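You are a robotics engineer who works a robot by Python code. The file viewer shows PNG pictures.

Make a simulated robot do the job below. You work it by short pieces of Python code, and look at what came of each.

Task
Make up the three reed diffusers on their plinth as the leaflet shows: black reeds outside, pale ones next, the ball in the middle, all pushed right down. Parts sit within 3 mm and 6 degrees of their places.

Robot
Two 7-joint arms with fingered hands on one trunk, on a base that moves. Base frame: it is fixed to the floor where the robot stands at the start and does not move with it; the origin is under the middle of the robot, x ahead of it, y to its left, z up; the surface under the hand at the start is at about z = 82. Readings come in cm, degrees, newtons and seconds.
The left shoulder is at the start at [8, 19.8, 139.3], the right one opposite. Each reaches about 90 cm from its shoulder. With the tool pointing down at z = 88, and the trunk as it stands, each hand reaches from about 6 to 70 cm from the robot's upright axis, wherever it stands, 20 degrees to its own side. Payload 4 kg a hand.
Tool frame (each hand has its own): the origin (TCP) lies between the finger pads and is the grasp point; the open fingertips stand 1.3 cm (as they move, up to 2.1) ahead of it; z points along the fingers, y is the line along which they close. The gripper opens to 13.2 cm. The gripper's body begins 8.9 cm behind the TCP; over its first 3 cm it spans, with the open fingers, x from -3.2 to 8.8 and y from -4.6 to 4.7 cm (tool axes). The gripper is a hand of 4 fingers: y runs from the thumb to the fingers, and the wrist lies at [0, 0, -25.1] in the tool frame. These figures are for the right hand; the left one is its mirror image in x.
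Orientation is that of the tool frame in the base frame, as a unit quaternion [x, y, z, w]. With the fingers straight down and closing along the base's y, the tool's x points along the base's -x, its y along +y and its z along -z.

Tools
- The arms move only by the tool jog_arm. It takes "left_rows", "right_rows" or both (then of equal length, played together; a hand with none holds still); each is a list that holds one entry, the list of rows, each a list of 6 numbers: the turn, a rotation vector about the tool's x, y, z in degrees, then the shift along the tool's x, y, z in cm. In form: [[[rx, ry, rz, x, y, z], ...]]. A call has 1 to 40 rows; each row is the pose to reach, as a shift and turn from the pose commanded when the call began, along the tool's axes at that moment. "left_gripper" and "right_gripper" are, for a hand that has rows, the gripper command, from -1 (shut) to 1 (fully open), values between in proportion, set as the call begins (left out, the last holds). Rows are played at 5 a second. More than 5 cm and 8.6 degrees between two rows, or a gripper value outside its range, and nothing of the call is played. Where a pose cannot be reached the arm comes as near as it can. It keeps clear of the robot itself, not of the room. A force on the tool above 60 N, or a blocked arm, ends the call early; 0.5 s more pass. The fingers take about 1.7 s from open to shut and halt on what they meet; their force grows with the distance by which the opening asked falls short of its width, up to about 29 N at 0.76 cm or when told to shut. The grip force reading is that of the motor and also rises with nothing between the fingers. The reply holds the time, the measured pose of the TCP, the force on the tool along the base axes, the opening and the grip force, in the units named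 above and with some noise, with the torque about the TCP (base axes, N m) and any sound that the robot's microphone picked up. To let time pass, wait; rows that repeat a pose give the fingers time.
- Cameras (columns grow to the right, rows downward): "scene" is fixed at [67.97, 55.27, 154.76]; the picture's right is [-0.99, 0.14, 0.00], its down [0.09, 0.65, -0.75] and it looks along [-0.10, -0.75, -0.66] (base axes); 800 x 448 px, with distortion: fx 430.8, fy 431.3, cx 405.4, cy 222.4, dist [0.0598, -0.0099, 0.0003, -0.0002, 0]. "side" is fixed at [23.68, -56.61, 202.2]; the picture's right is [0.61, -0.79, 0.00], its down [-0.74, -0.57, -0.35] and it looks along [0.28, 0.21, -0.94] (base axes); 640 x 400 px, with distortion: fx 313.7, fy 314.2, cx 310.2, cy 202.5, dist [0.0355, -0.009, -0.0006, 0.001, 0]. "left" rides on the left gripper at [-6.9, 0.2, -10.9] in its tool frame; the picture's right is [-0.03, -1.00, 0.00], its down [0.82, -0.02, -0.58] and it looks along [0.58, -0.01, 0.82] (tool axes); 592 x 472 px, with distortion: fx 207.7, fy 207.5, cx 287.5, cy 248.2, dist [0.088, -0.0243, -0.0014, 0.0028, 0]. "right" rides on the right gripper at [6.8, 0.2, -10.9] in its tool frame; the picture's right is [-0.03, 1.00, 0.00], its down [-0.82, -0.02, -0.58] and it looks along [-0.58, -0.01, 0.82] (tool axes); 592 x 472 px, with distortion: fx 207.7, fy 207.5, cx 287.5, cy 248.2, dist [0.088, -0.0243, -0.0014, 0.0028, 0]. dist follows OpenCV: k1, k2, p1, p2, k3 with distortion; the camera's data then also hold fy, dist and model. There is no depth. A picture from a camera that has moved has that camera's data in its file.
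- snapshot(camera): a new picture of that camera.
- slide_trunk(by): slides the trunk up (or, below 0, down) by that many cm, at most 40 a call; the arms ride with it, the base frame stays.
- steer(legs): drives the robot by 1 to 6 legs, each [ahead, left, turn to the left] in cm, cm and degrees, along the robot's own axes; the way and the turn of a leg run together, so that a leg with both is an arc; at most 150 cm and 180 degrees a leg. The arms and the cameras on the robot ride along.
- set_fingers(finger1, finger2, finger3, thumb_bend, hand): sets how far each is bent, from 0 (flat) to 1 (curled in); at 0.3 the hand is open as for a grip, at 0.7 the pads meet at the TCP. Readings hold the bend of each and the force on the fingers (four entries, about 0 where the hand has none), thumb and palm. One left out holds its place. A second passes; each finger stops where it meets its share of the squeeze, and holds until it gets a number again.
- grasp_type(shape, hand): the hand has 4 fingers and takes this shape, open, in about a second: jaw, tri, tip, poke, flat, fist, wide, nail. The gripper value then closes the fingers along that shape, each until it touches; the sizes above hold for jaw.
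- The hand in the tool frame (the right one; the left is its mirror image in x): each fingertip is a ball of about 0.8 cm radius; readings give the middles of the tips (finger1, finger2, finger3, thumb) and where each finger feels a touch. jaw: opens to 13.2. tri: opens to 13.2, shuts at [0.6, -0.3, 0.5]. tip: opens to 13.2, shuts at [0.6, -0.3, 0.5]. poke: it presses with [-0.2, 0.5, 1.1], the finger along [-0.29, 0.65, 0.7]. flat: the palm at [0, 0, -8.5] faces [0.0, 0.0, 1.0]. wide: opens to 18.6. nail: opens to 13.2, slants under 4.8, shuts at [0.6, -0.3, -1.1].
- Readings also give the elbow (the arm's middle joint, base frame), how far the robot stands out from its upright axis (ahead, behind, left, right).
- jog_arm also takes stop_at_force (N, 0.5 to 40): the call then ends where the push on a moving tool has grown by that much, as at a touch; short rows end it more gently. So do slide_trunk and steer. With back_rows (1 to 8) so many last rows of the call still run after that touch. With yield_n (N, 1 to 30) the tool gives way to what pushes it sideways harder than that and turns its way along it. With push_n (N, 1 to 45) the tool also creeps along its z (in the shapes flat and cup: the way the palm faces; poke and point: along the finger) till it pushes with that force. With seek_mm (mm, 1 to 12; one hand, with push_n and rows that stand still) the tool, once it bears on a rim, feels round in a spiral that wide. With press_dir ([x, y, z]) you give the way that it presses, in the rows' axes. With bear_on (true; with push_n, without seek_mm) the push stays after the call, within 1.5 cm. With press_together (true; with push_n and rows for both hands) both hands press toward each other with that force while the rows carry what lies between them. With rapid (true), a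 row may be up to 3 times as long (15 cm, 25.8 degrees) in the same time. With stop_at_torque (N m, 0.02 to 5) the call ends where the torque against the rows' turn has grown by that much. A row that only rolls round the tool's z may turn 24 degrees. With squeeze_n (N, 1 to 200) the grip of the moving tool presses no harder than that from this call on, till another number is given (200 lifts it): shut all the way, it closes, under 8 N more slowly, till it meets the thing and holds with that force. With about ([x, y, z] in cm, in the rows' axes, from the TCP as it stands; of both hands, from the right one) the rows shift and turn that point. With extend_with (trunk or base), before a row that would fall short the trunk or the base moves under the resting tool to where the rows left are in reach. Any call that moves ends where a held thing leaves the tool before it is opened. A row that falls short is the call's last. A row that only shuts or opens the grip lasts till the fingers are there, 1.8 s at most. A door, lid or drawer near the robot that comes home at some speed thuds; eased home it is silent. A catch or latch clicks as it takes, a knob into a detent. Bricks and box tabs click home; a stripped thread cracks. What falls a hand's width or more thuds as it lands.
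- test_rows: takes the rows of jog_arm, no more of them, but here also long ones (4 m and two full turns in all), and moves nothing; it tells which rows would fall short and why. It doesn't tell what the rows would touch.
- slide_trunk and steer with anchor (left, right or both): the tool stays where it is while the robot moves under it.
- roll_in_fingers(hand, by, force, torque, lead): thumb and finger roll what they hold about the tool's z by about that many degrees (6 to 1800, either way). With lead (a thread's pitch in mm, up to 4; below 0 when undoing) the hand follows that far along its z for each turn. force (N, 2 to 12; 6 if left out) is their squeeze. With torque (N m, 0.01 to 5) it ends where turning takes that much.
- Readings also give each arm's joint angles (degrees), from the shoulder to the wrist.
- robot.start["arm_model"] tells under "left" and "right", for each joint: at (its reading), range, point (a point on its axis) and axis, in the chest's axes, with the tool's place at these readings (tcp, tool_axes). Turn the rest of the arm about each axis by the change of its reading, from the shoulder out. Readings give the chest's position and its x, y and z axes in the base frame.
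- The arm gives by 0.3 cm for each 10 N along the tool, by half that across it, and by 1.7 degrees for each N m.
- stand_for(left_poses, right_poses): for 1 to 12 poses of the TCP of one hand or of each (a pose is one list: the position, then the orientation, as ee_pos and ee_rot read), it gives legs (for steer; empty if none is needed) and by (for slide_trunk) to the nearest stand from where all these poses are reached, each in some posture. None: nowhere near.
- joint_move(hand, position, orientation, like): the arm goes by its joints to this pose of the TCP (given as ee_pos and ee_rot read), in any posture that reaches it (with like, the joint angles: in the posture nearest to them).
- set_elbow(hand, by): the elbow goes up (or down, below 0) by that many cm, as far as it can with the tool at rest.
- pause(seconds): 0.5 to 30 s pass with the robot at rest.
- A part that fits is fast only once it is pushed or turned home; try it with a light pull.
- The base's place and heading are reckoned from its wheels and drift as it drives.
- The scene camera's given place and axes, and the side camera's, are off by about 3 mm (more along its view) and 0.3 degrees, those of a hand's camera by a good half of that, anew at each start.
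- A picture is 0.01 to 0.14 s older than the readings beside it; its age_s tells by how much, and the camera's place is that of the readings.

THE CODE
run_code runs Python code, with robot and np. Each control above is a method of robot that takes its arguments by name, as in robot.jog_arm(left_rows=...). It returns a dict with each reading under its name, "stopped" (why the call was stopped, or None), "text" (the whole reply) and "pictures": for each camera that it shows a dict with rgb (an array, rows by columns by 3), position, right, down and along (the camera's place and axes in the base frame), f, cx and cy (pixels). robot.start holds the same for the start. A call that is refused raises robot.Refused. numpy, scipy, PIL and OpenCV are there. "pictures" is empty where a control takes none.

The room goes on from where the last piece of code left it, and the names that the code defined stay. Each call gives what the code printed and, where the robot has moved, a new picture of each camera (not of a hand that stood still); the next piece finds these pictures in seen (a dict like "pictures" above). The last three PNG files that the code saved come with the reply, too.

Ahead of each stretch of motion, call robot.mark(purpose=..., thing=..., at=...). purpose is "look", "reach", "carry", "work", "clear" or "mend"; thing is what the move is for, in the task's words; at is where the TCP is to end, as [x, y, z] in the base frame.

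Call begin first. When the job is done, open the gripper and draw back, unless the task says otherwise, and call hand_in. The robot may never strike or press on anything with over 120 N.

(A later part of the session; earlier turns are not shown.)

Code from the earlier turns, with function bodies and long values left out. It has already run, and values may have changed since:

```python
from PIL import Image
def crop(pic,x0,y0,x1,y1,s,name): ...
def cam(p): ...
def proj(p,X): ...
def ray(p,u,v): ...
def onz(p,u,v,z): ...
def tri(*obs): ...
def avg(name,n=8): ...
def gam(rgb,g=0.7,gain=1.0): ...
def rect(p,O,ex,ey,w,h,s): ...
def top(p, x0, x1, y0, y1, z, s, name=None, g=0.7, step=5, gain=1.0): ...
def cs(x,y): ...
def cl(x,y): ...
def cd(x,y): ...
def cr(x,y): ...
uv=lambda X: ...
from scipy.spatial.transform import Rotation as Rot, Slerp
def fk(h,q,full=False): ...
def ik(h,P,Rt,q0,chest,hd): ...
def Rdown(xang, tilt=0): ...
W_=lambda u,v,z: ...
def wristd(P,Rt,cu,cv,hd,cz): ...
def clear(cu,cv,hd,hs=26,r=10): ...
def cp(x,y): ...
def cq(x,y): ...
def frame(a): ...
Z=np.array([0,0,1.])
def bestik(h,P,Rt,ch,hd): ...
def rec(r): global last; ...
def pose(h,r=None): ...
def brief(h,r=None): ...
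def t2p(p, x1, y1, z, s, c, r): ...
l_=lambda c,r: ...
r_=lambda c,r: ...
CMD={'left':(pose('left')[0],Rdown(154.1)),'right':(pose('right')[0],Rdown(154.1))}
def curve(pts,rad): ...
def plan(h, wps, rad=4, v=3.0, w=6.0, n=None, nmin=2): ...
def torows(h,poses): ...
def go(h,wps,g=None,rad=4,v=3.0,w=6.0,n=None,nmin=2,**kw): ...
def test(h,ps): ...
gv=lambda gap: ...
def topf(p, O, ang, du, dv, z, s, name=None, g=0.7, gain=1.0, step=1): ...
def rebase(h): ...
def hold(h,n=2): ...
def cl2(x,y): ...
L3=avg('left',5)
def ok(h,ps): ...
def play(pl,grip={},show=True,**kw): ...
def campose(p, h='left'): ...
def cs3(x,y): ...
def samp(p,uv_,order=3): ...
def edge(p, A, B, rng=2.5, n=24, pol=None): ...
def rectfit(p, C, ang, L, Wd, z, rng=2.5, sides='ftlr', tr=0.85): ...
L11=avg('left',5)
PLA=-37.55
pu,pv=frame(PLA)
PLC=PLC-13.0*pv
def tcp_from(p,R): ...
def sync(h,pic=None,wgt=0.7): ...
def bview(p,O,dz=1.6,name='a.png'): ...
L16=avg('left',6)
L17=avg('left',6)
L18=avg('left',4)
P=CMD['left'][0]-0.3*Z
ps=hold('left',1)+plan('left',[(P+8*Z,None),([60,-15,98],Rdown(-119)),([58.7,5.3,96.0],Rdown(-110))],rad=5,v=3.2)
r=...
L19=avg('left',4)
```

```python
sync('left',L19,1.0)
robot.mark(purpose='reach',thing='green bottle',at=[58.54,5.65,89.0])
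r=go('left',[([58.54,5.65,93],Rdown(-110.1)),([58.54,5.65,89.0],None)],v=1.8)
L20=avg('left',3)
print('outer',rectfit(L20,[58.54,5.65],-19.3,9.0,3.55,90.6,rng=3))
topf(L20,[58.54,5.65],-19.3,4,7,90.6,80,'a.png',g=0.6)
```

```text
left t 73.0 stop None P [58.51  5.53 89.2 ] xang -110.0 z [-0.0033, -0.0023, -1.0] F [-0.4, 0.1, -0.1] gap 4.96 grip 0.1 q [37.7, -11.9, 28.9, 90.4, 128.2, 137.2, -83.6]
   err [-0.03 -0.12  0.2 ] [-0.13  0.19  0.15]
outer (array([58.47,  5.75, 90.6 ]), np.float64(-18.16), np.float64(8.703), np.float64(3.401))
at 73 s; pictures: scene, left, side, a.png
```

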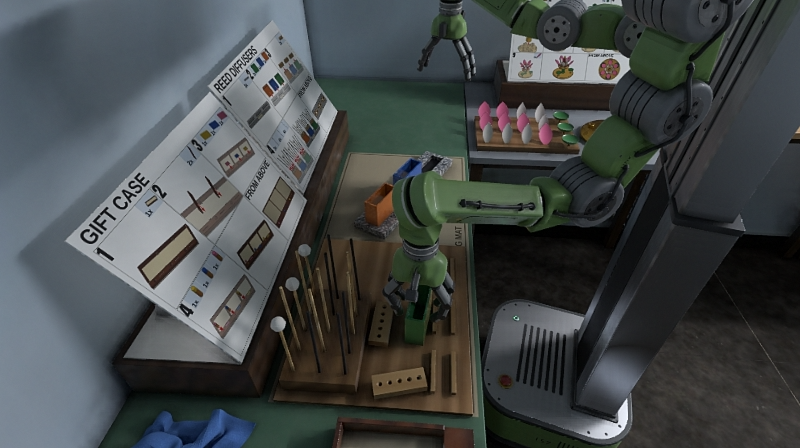

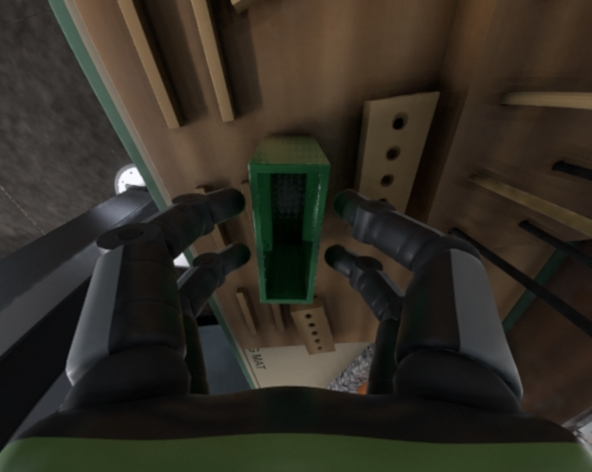

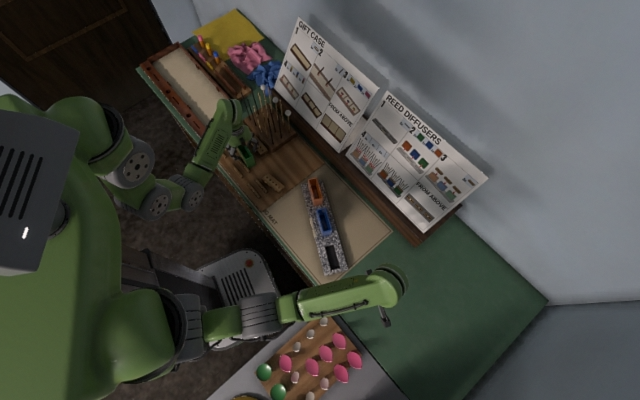

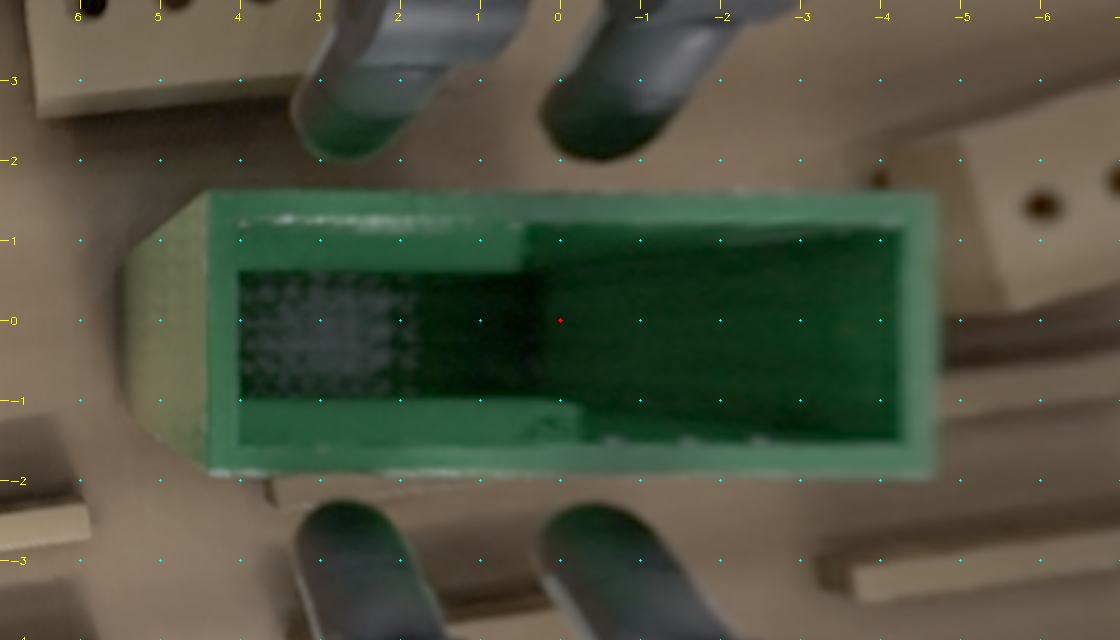

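```python
r=play({'left':hold('left',1)},{'left':-1},squeeze_n=16)
L21=avg('left',3);sync('left',L21,0.7)
OG=PLC-13.0*pv
tgt=OG+0.05*pu-0.1*pv
robot.mark(purpose='carry',thing='green bottle',at=[float(tgt[0]),float(tgt[1]),88.9])
P=CMD['left'][0]
Rt=Rdown(PLA-90-1.0,0)
ps=plan('left',[(P+[0,-0.3,9.3],None),([57,-22,98.8],Rdown(-120)),(tgt+98*Z,Rt),(tgt+90.9*Z,None)],rad=4,v=3.0)
pr=plan('right',[([33,-72,106],None),([24,-78,106],Rdown(-135))],rad=8,n=12);pr=pr+[pr[-1]]*(len(ps)-12)
t=robot.test_rows(left_rows=torows('left',ps),right_rows=torows('right',pr))['text'];print(t[:300])
if t.startswith('every row'): r=play({'left':ps,'right':pr})
L22=avg('left',6);bview(L22,OG)
```

```text
left t 74.3 stop None P [58.5   5.53 89.2 ] xang -110.0 z [-0.0033, -0.0023, -1.0] F [0.9, 0.4, -0.3] gap 2.99 grip 16.3 q [37.7, -12.0, 28.9, 90.5, 128.3, 137.1, -83.5]
   err [-0.04 -0.12  0.2 ] [-0.13  0.19  0.15]
    ['left_mean force: [-0.12, 0.09, -0.03]', 'left_touch: [[-1.89, 1.94, 0.47], [1.86, 1.77, 0.49], [1.76, -1.78, 0.48], [-1.8, -1.69, 0.45]]']
every row is in reach
left fingertips at the last pose, as now bent (base frame): [[46.4, -45.8, 90.4], [44.2, -48.6, 90.4], [47.9, -51.5, 90.4], [50.0, -48.7, 90.4]]
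right fingertips at the last pose, as now bent (base frame): [[17.5, -73.9, 105.6], [20.0, -71.4, 105.6], [30.5, -81.9, 105.6], [27.9
left t 81.1 stop None P [ 47.45 -48.76  90.97] xang -128.6 z [-0.0018, -0.0009, -1.0] F [0.1, 0.1, -1.3] gap 3.06 grip 16.1 q [-37.7, 31.8, 4.4, 63.7, 136.7, 124.1, -18.2]
   err [ 0.33 -0.16  0.07] [-0.05  0.1  -0.01]
right t 81.1 stop None P [ 23.88 -77.62 106.09] xang -135.1 z [-0.0037, -0.0015, -1.0] F [-0.6, -0.5, 0.0] gap 13.14 grip 0.0 q [41.2, -10.4, 86.8, 35.9, 120.9, 146.6, -81.1]
   err [-0.12  0.38  0.09] [-0.09  0.21 -0.08]
    ['left_touch: [[-1.94, 1.87, 0.49], [1.82, 1.72, 0.47], [1.82, -1.75, 0.49], [-1.82, -1.67, 0.49]]']
camera u,v,z 0.14495366281252603 6.867069432124454 101.84000000000002 rim z 92.56000000000002
at 81 s; pictures: scene, right, left, side, a.png
```

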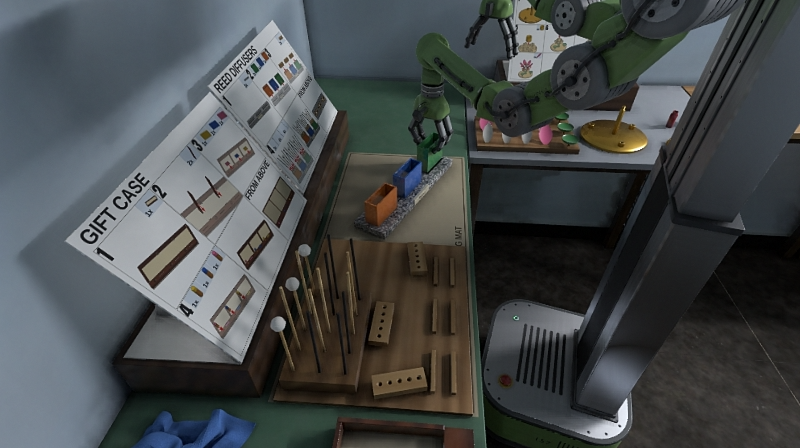

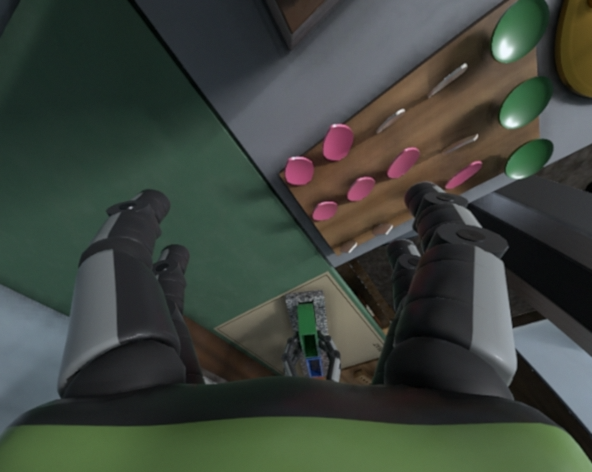

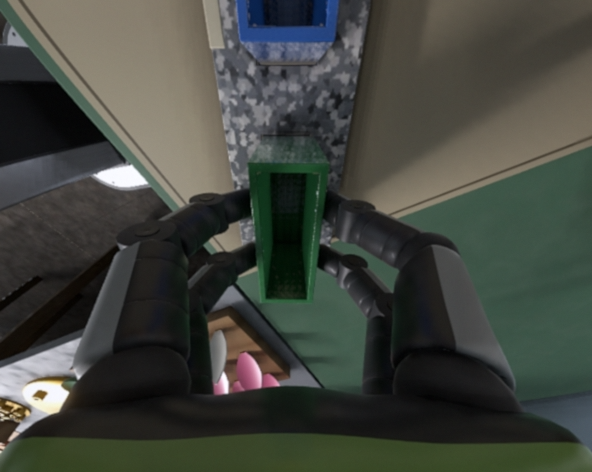

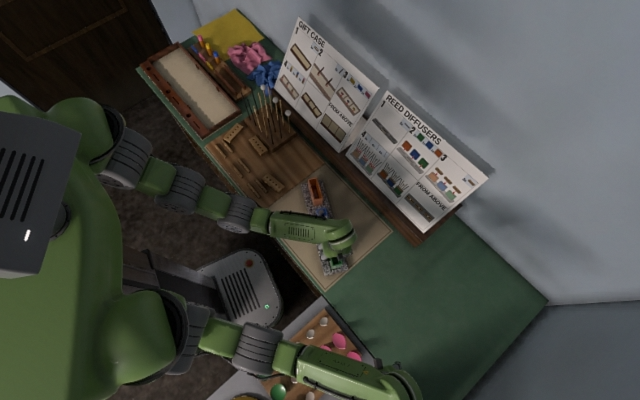

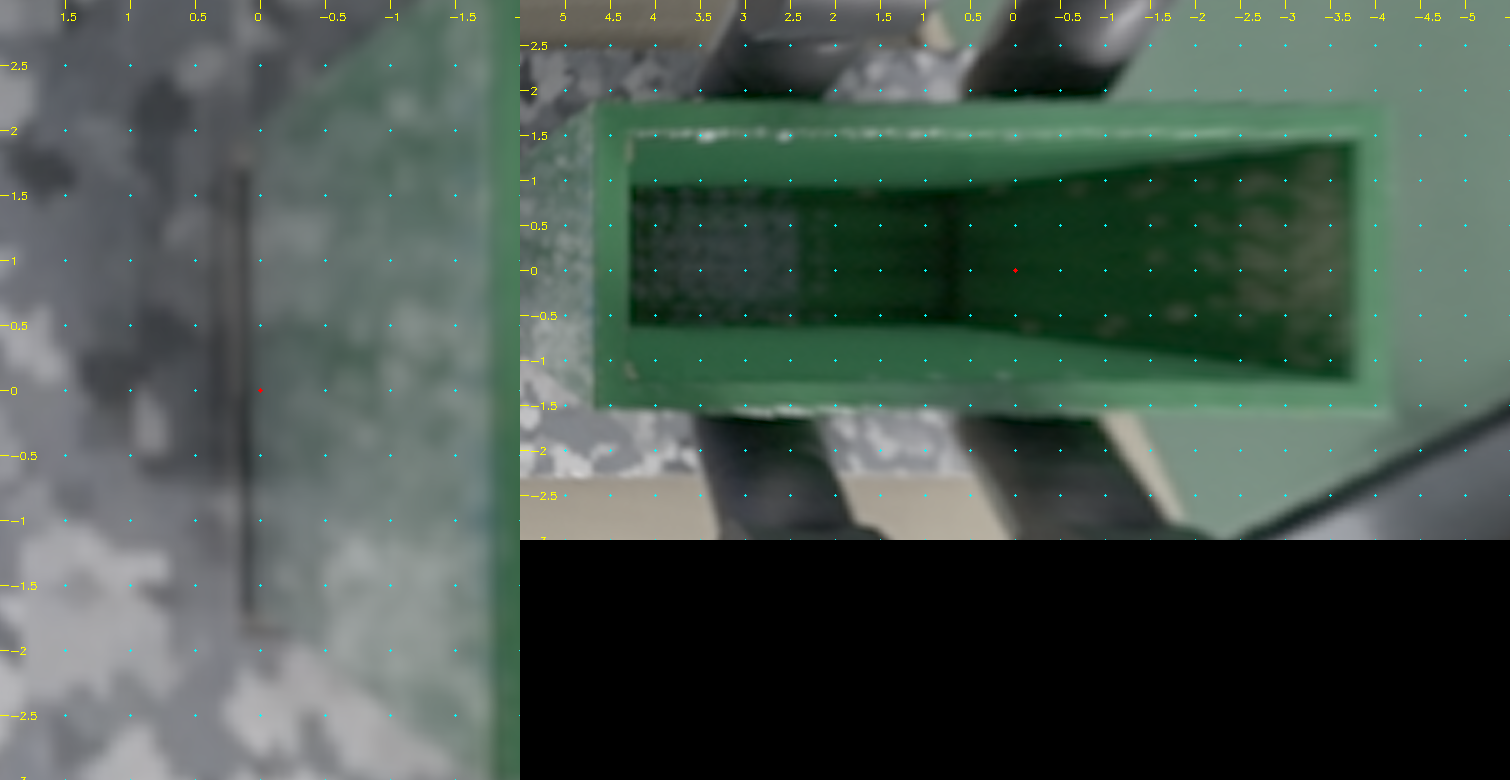

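```python
def rot_about(P,R,axis,deg,piv):
    Q=Rot.from_rotvec(np.array(axis)*np.radians(deg)).as_matrix();return piv+Q@(P-piv),Q@R
P,R=CMD['left'];P=P-0.17*pu-0.14*pv-0.5*Z;R=Rdown(PLA-90-0.8)
P,R=rot_about(P,R,pu,-1.5,P+4.6*pv-6.1*Z)
r=go('left',[(P,R)],v=0.4)
L23=avg('left',6);bview(L23,OG,1.45)
```

```text
left t 82.0 stop None P [ 47.11 -48.51  90.63] xang -128.4 z [-0.0137, -0.0177, -0.9997] F [0.8, 0.2, -2.0] gap 3.08 grip 15.9 q [-37.4, 30.7, 4.4, 64.8, 138.4, 123.3, -17.8]
   err [ 0.11 -0.03  0.11] [ 0.17 -0.13 -0.06]
    ['left_touch: [[-1.77, 1.93, 0.49], [1.81, 1.83, 0.42], [1.9, -1.91, 0.5], [-1.81, -1.69, 0.55]]']
camera u,v,z -0.09645379927660373 6.984212239192107 101.26 rim z 91.83000000000001
at 82 s; pictures: scene, left, side, a.png
```

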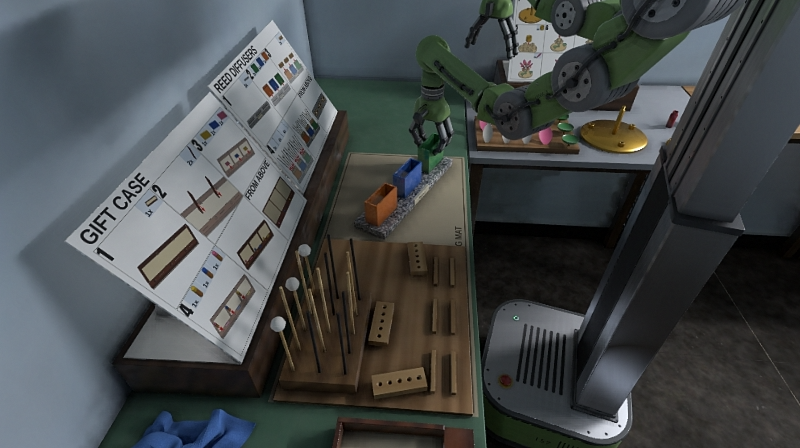

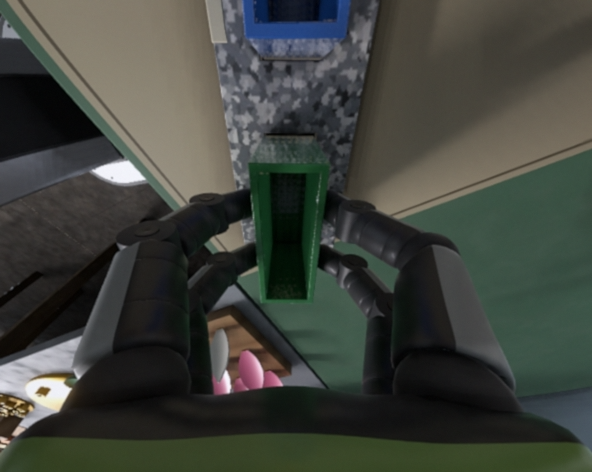

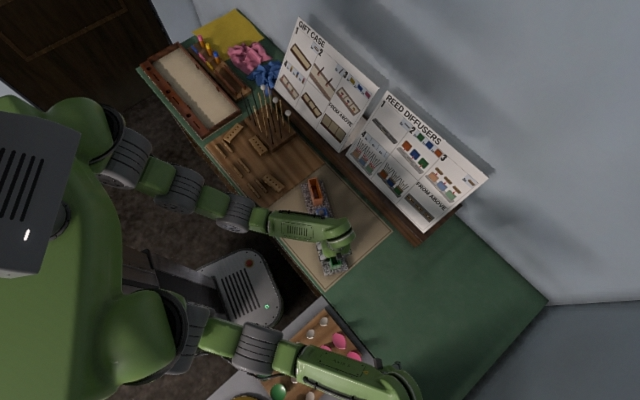

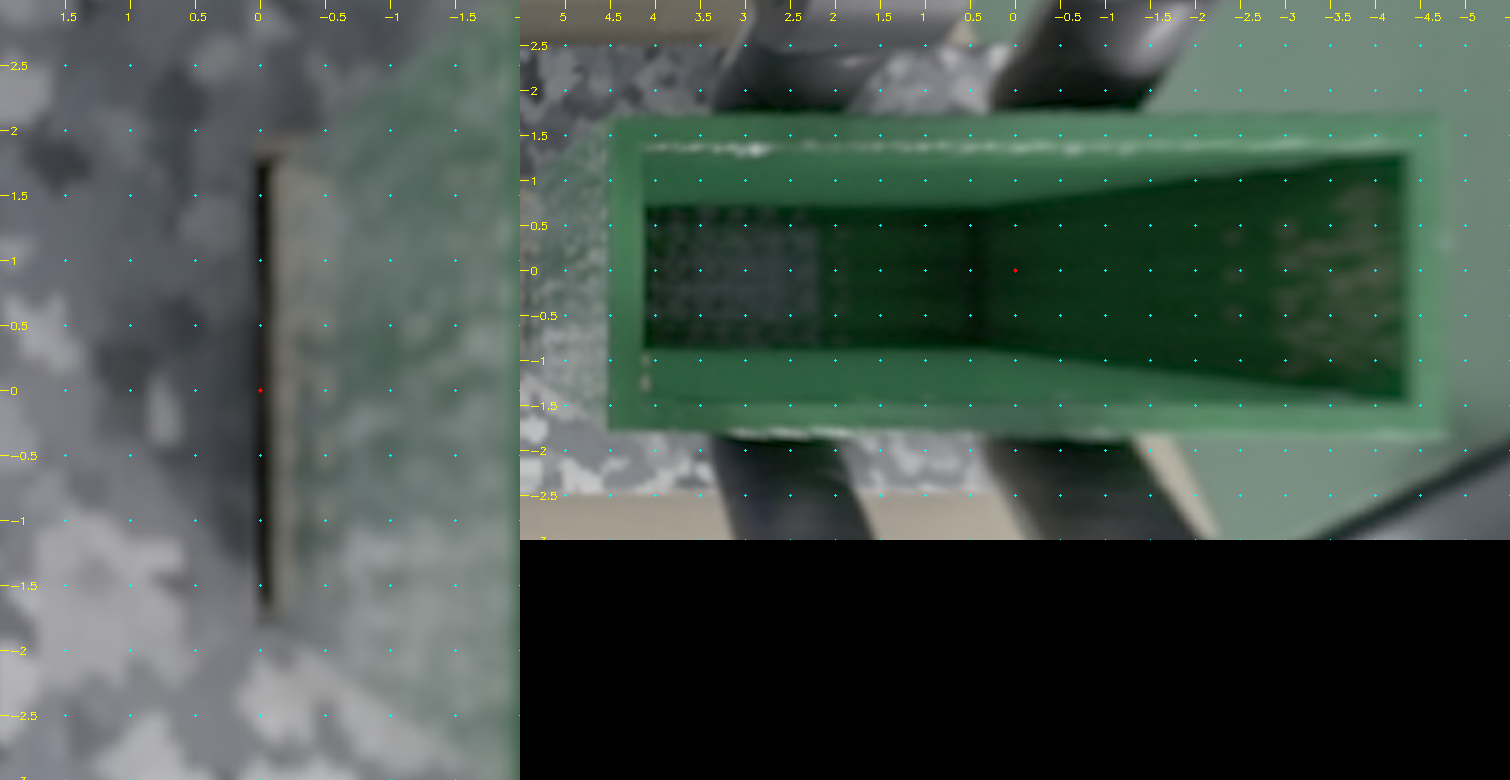

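```python
P,R=CMD['left']
P1=P+0.08*pu-0.15*Z;P2=P1-0.23*Z;P3=P2+0.16*pv
P4,R4_=rot_about(P3,R,pu,1.5,P3+4.5*pv-6.2*Z)
ps=[(P1,R),(P2,R),(P3,R),(P3-0.2*Z,R)]
for t in (0.25,0.5,0.75,1): 
    Pq,Rq=rot_about(P3,R,pu,1.5*min(1,t*1.5),P3+4.5*pv-6.2*Z);ps.append((Pq-(0.2+1.3*t)*Z-0.04*t*pv,Rq))
r=play({'left':ps},stop_at_force=7)
if pose('left')[0][2]<89.45:
    robot.mark(purpose='work',thing='green bottle',at=[float(P[0]),float(P[1]),89.1])
    r=play({'left':hold('left',4)},push_n=12)
print(r['left_ft_torque'])
L24=avg('left',4);bview(L24,OG,1.45)
```

```text
left t 83.7 stop stopped in row 6 (left hand): the force on the tool changed by as much as was asked; the commanded pose now lies on the row's line, as far along as the tool got P [ 47.34 -48.5   90.02] xang -128.4 z [-0.0155, -0.0186, -0.9997] F [0.8, 0.4, -2.1] gap 3.13 grip 16.3 q [-37.1, 30.8, 4.0, 64.3, 139.3, 121.9, -17.2]
   err [0.3  0.06 1.5 ] [-1.07  0.89 -0.06]
    ['left_touch: [[-1.83, 1.92, 0.34], [1.7, 1.93, 0.44], [1.79, -1.81, 0.48], [-1.76, -1.63, 0.42]]', "stopped in row 6 (left hand): the force on the tool changed by as much as was asked; the commanded pose now lies on the row's line, as far along as the tool got"]
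[0.04, 0.01, -0.01]
camera u,v,z 0.06092358480589776 7.206095900103284 100.72 rim z 91.29
at 84 s; pictures: scene, left, side, a.png
```

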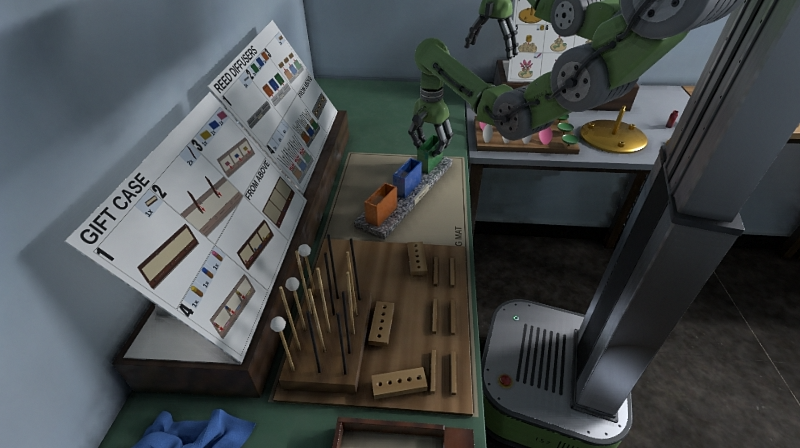

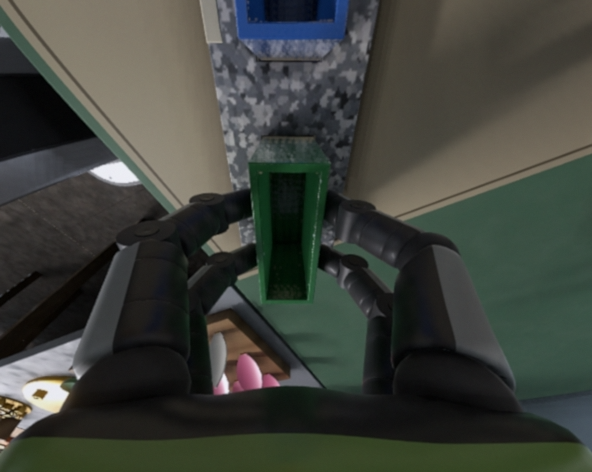

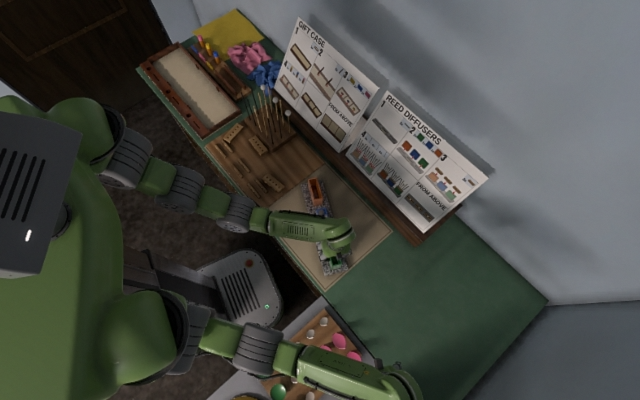

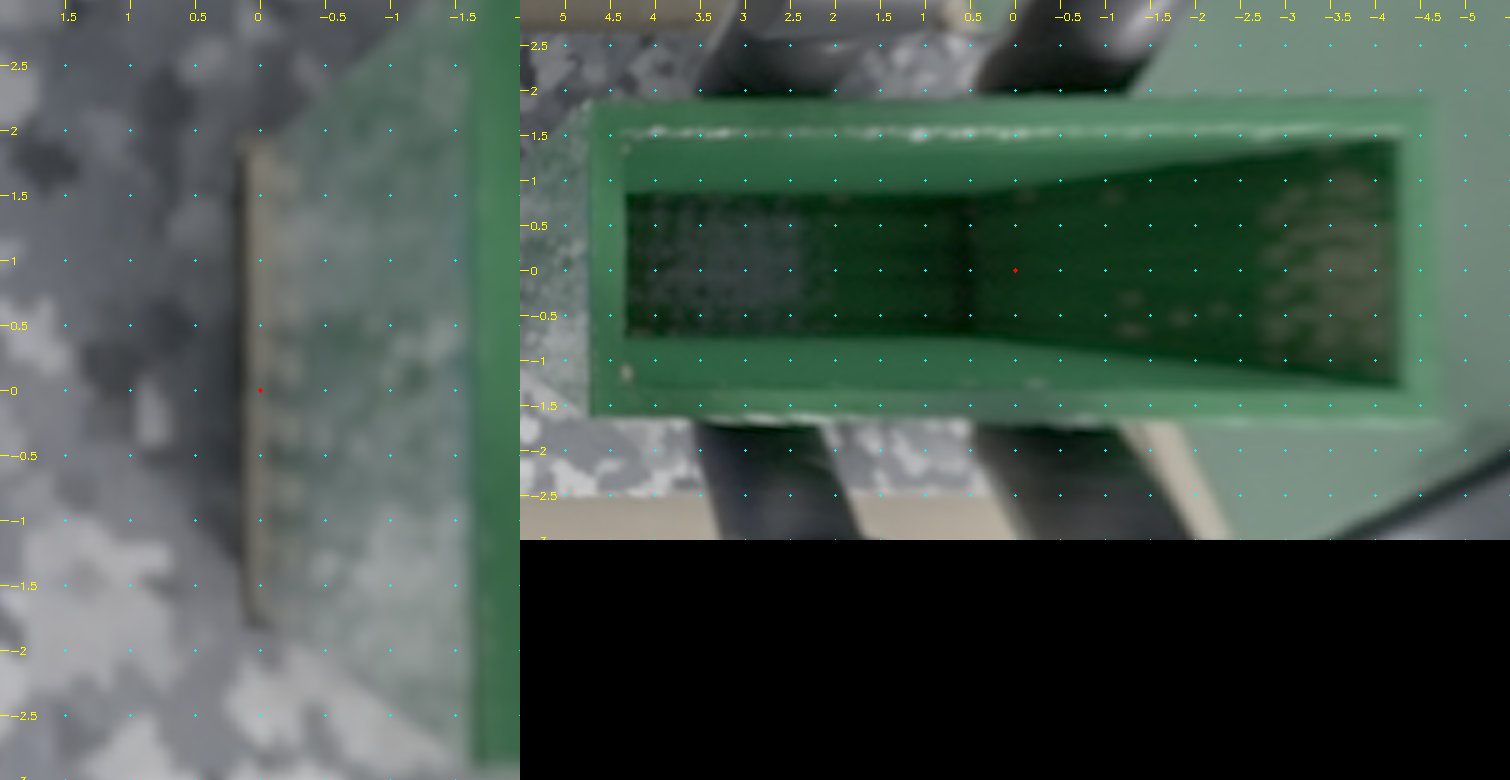

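```python
robot.mark(purpose='mend',thing='green bottle',at=[47.2,-48.5,89.1])
P,R=CMD['left'];P1=P+0.10*pv-0.02*pu
ps=[(P1,R),(P1-0.2*Z,R),(P1-0.45*Z,R)]
for t in (0.33,0.66,1): 
    Pq,Rq=rot_about(P1,R,pu,1.2*t,P1-6.2*Z);ps.append((Pq-(0.45+0.9*t)*Z-0.08*t*pv,Rq))
r=play({'left':ps},stop_at_force=9)
if pose('left')[0][2]<89.45:
    robot.mark(purpose='work',thing='green bottle',at=[float(P[0]),float(P[1]),89.1])
    r=play({'left':hold('left',4)},push_n=12)
print(r['left_ft_torque'])
L24=avg('left',4);bview(L24,OG,1.45)
```

```text
left t 86.0 stop stopped in row 6 (left hand): the force on the tool changed by as much as was asked; the commanded pose now lies on the row's line, as far along as the tool got P [ 47.24 -48.53  89.18] xang -128.3 z [0.0019, 0.0053, -1.0] F [-1.1, -1.1, 0.6] gap 3.14 grip 16.4 q [-37.9, 32.1, 2.9, 62.1, 139.0, 119.7, -15.2]
   err [-0.02  0.04  0.51] [ 0.42 -0.26  0.1 ]
    ['left_touch: [[-1.93, 1.88, 0.41], [1.74, 1.82, 0.51], [1.77, -1.82, 0.51], [-1.78, -1.71, 0.5]]', "stopped in row 6 (left hand): the force on the tool changed by as much as was asked; the commanded pose now lies on the row's line, as far along as the tool got"]
left t 87.3 stop None P [ 47.16 -48.55  89.05] xang -128.3 z [-0.0053, 0.0019, -1.0] F [-2.4, 0.6, 9.4] gap 3.18 grip 16.0 q [-37.6, 32.5, 2.6, 61.6, 139.8, 119.2, -15.1]
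   err [-0.08 -0.02 -0.13] [0.22 0.15 0.1 ]
    ['left_mean force: [-2.53, 0.61, 8.2]', 'left_touch: [[-1.83, 1.87, 0.4], [1.81, 1.93, 0.48], [1.77, -1.61, 0.46], [-1.85, -1.68, 0.5]]']
[0.0, -0.03, 0.01]
camera u,v,z -0.09650701994003587 6.820200053158374 100.05 rim z 90.62
at 87 s; pictures: scene, left, side, a.png
```

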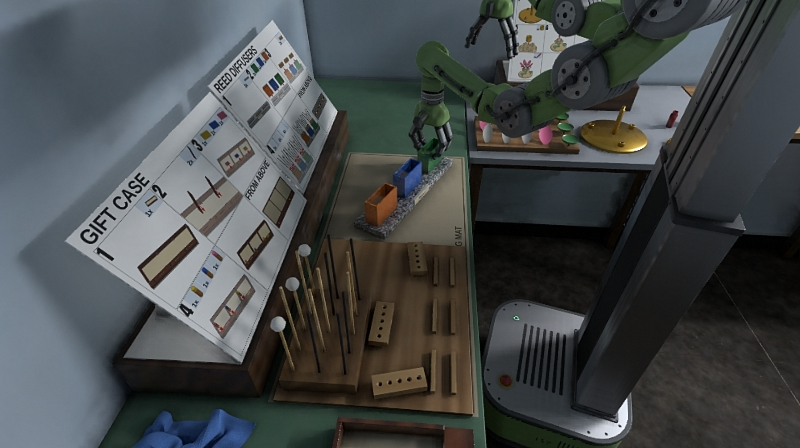

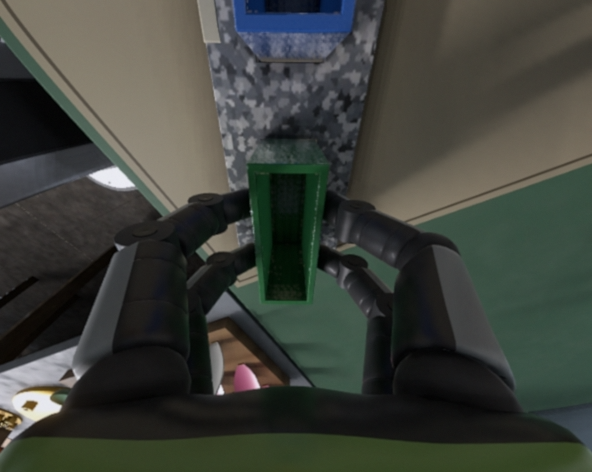

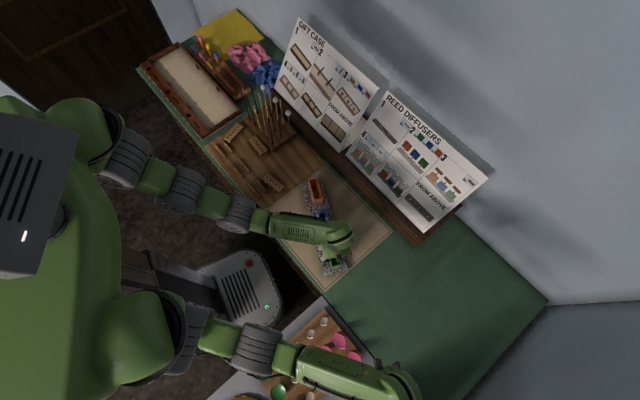

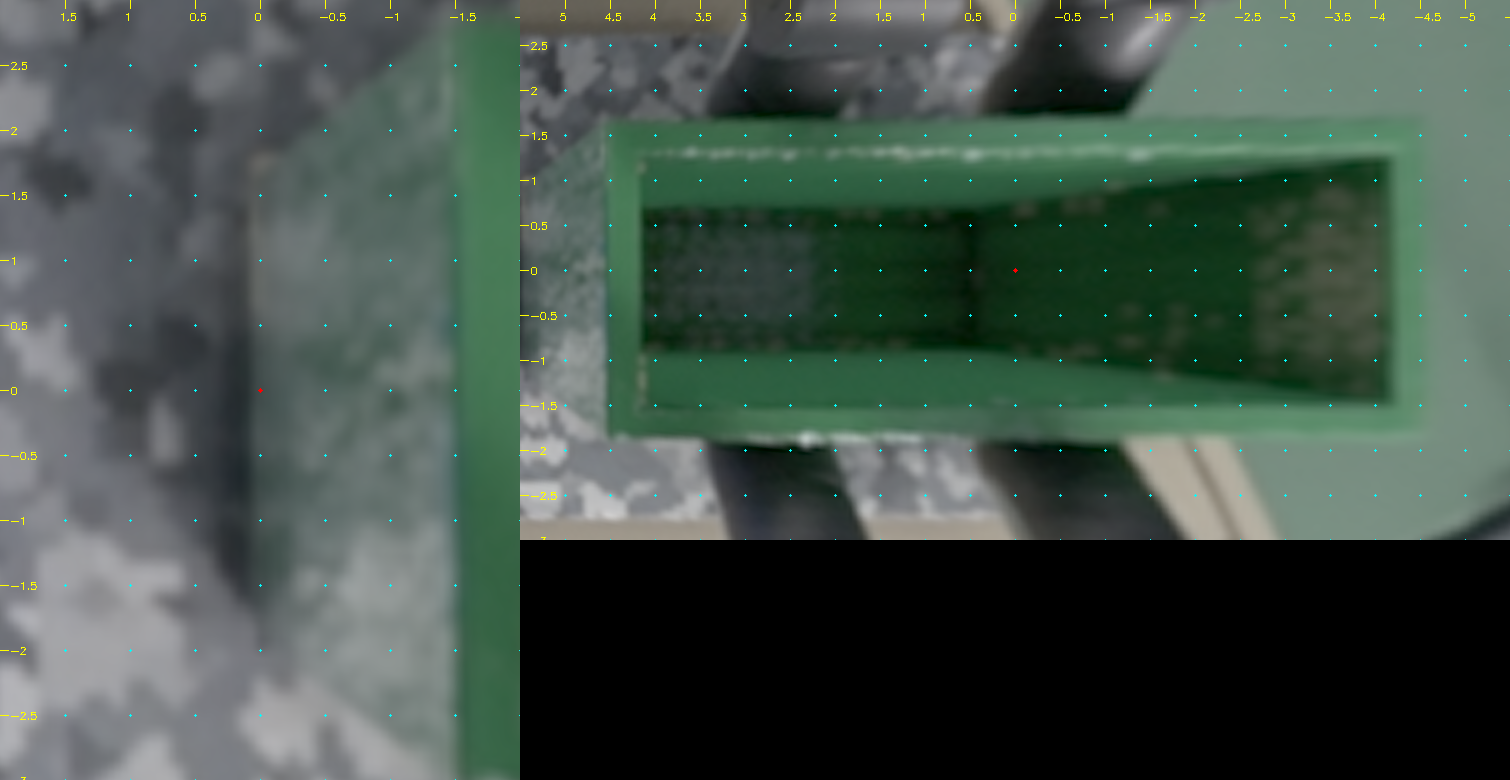

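```python
a=topf(L3,[56.4,-11.5],0,6,8,85.0,50,g=0.6);b=topf(L19,[56.4,-11.5],0,6,8,85.0,50,g=0.6)
Image.fromarray(np.vstack([a,b])).save('a.png')
a=topf(L19,[65.9,5.2],-14.5,6,8,85.0,50,g=0.6);b=topf(L20,[65.9,5.2],-14.5,6,8,85.0,50,g=0.6)
Image.fromarray(np.vstack([a,b])).save('b.png')
S4=avg('scene',6)
crop(gam(S4['rgb'],0.55),355,235,470,410,7,'c.png')
```

```text
at 87 s; pictures: a.png, b.png, c.png
```

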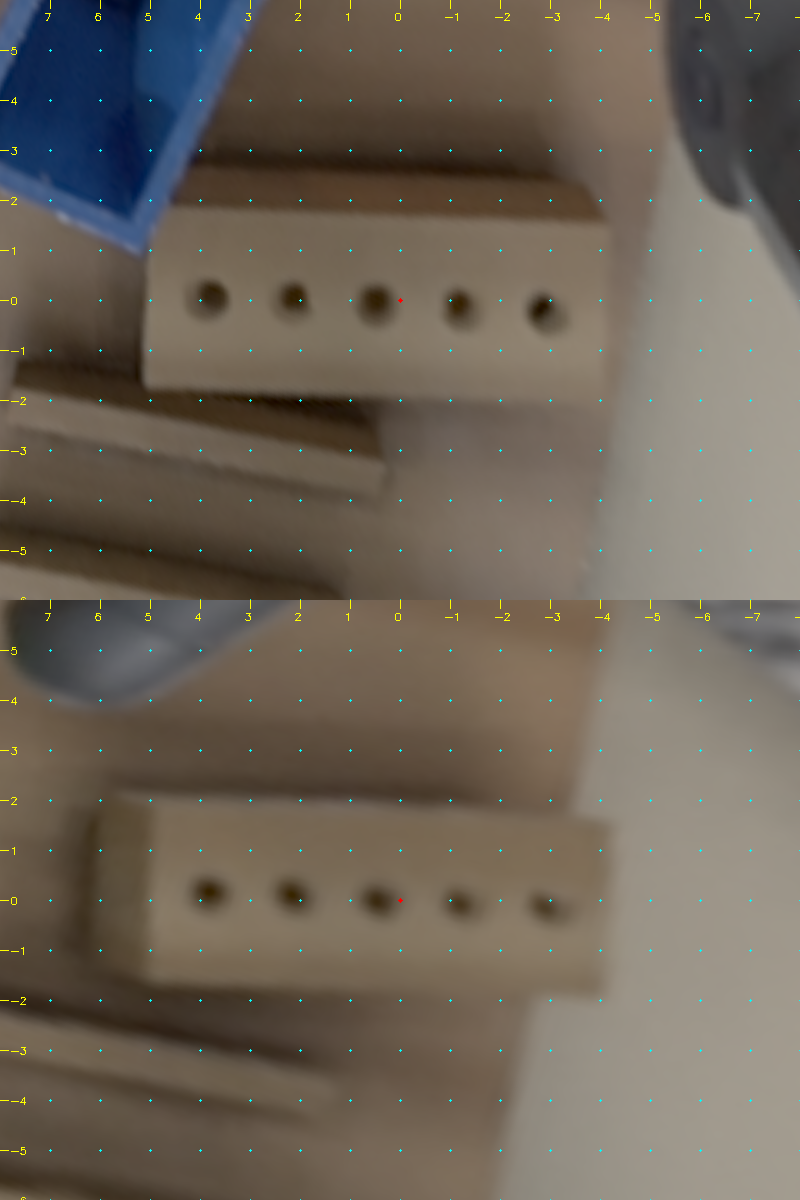

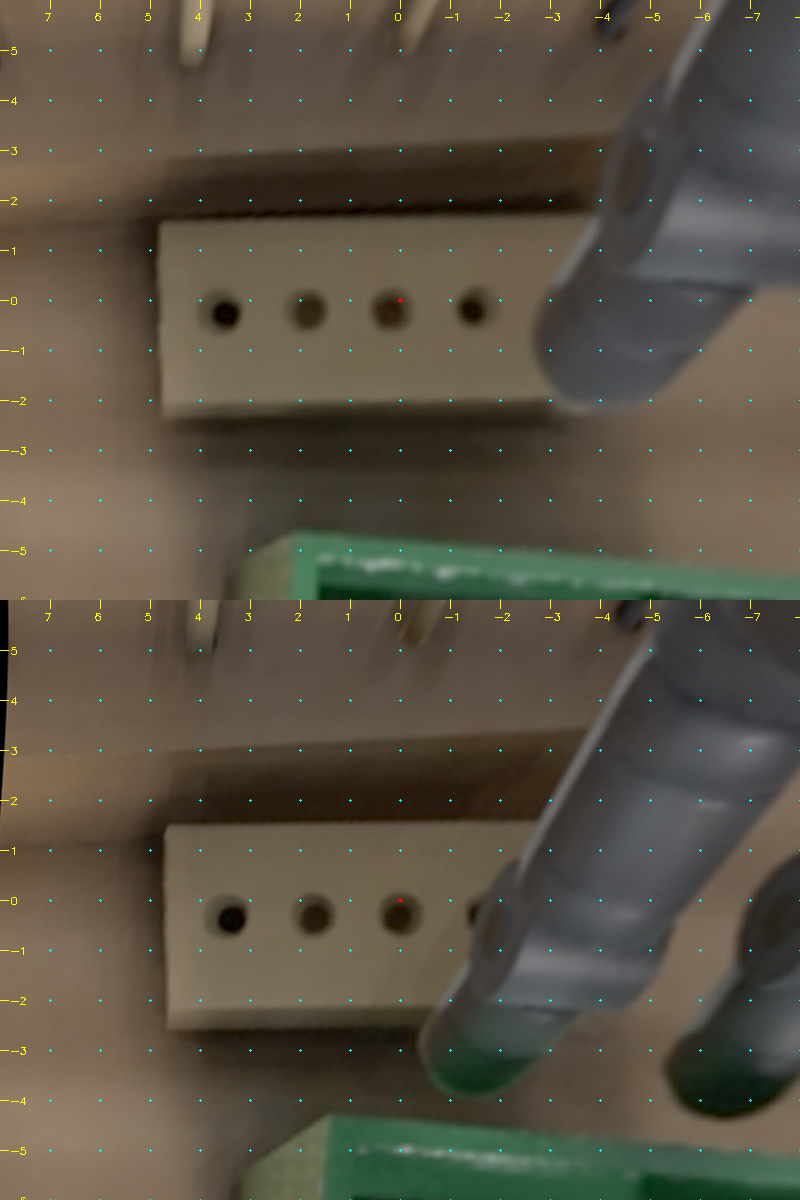

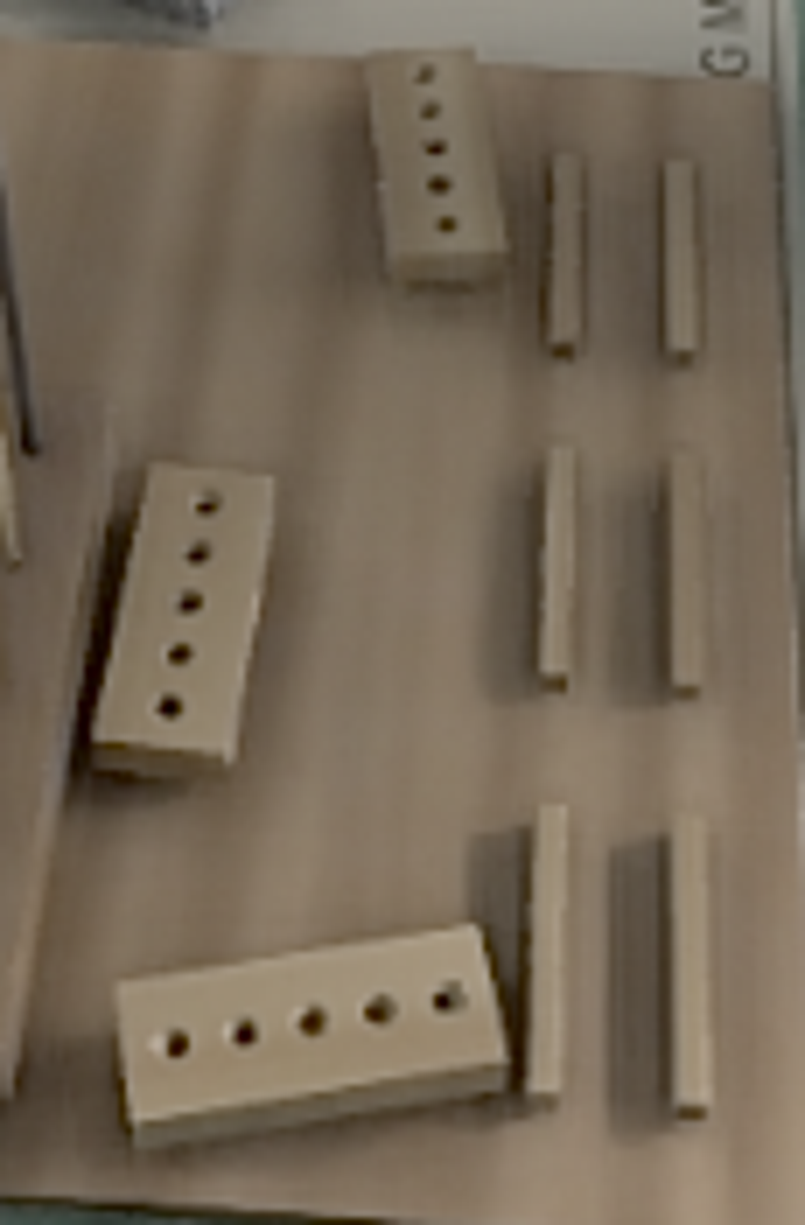

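```python
robot.mark(purpose='reach',thing='cap',at=[56.33,-11.05,91])
P=CMD['left'][0]-0.45*Z;CMD['left']=(P,Rdown(-128.3))
ps=hold('left',1)+plan('left',[(P+7.5*Z,None),([55,-25,96.5],Rdown(-108)),([56.33,-11.05,95.5],Rdown(-93.4)),([56.33,-11.05,90.5],None)],rad=5,v=3.2)
if ok('left',ps): r=play({'left':ps},{'left':gv(4.6)})
L25=avg('left',4)
topf(L25,[56.33,-11.05],-2.6,5,7,85.0,80,'a.png',g=0.6)
```

```text
left t 94.2 stop None P [ 56.46 -10.97  90.34] xang -93.6 z [-0.0015, -0.0014, -1.0] F [-0.1, 0.2, -0.7] gap 4.59 grip 0.0 q [10.0, -11.3, 23.3, 98.7, 123.5, 143.5, -44.2]
   err [ 0.13  0.08 -0.16] [-0.08  0.08 -0.25]
at 94 s; pictures: scene, left, side, a.png
```

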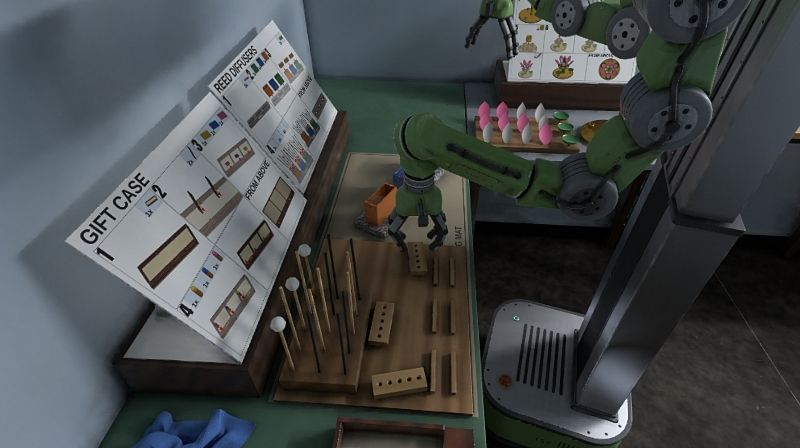

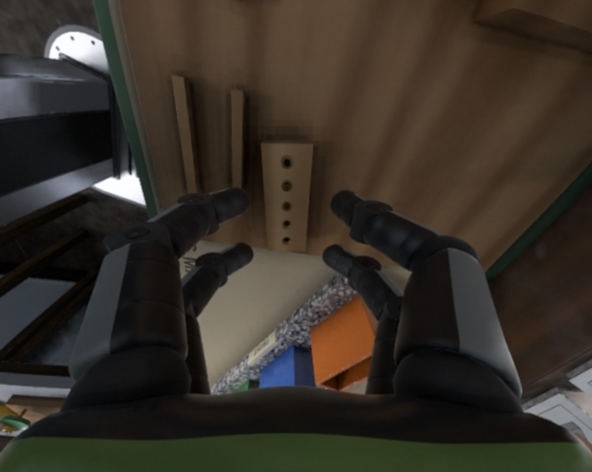

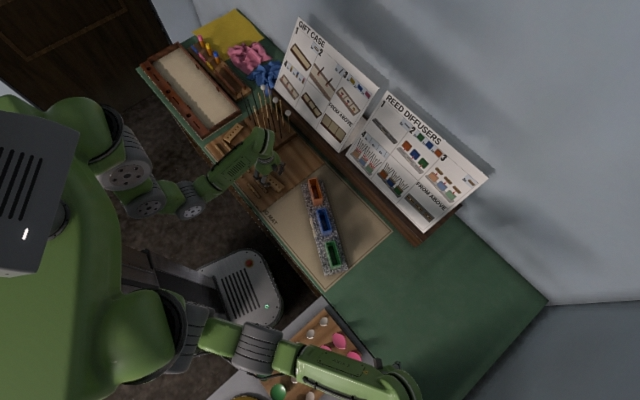

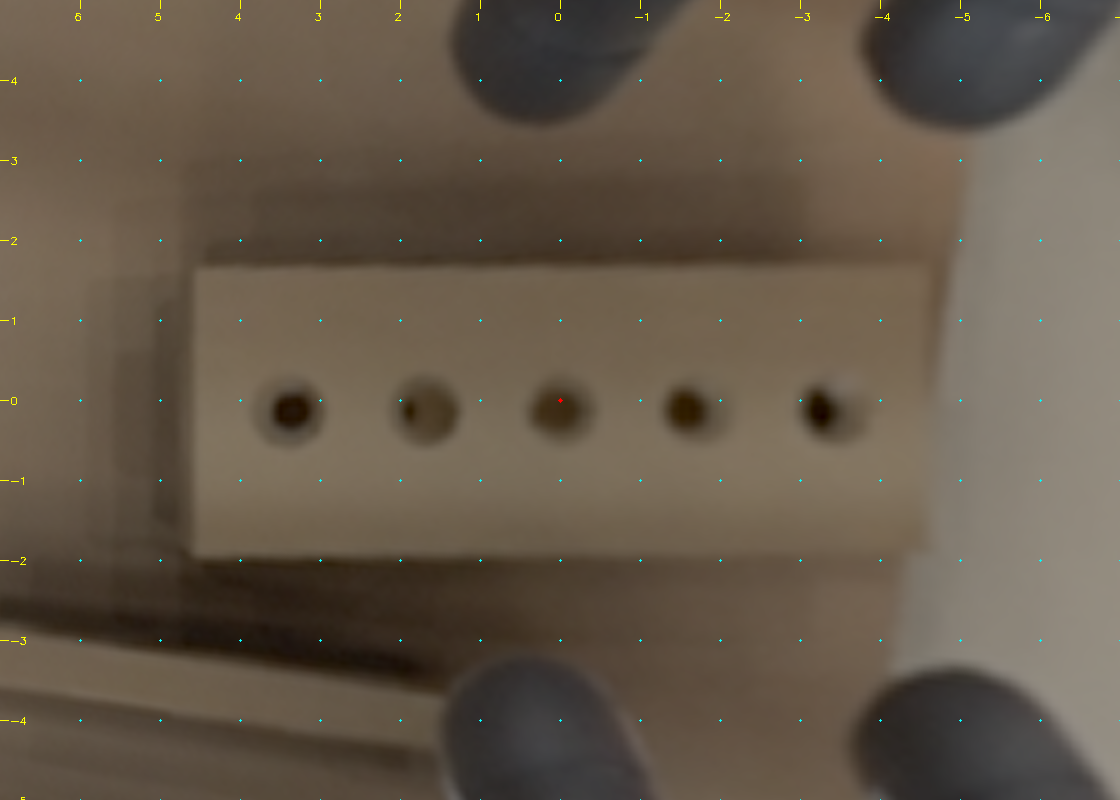

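```python
sync('left',L25,1.0)
cC=np.array([56.21,-11.05,0])
robot.mark(purpose='reach',thing='cap',at=[56.21,-11.05,84.95])
r=go('left',[(cC+87.5*Z,Rdown(-93.1)),(cC+84.95*Z,None)],v=1.5)
L26=avg('left',3)
topf(L26,cC,-2.4,4,7,85.0,80,'a.png',g=0.6)
```

```text
left t 95.8 stop None P [ 56.35 -11.06  84.95] xang -92.9 z [-0.0014, -0.0014, -1.0] F [-0.3, -1.0, 0.5] gap 4.59 grip 0.1 q [9.7, -8.0, 14.5, 95.6, 134.4, 128.0, -32.6]
   err [ 0.14 -0.01  0.  ] [-0.08  0.08  0.18]
at 96 s; pictures: scene, left, side, a.png
```

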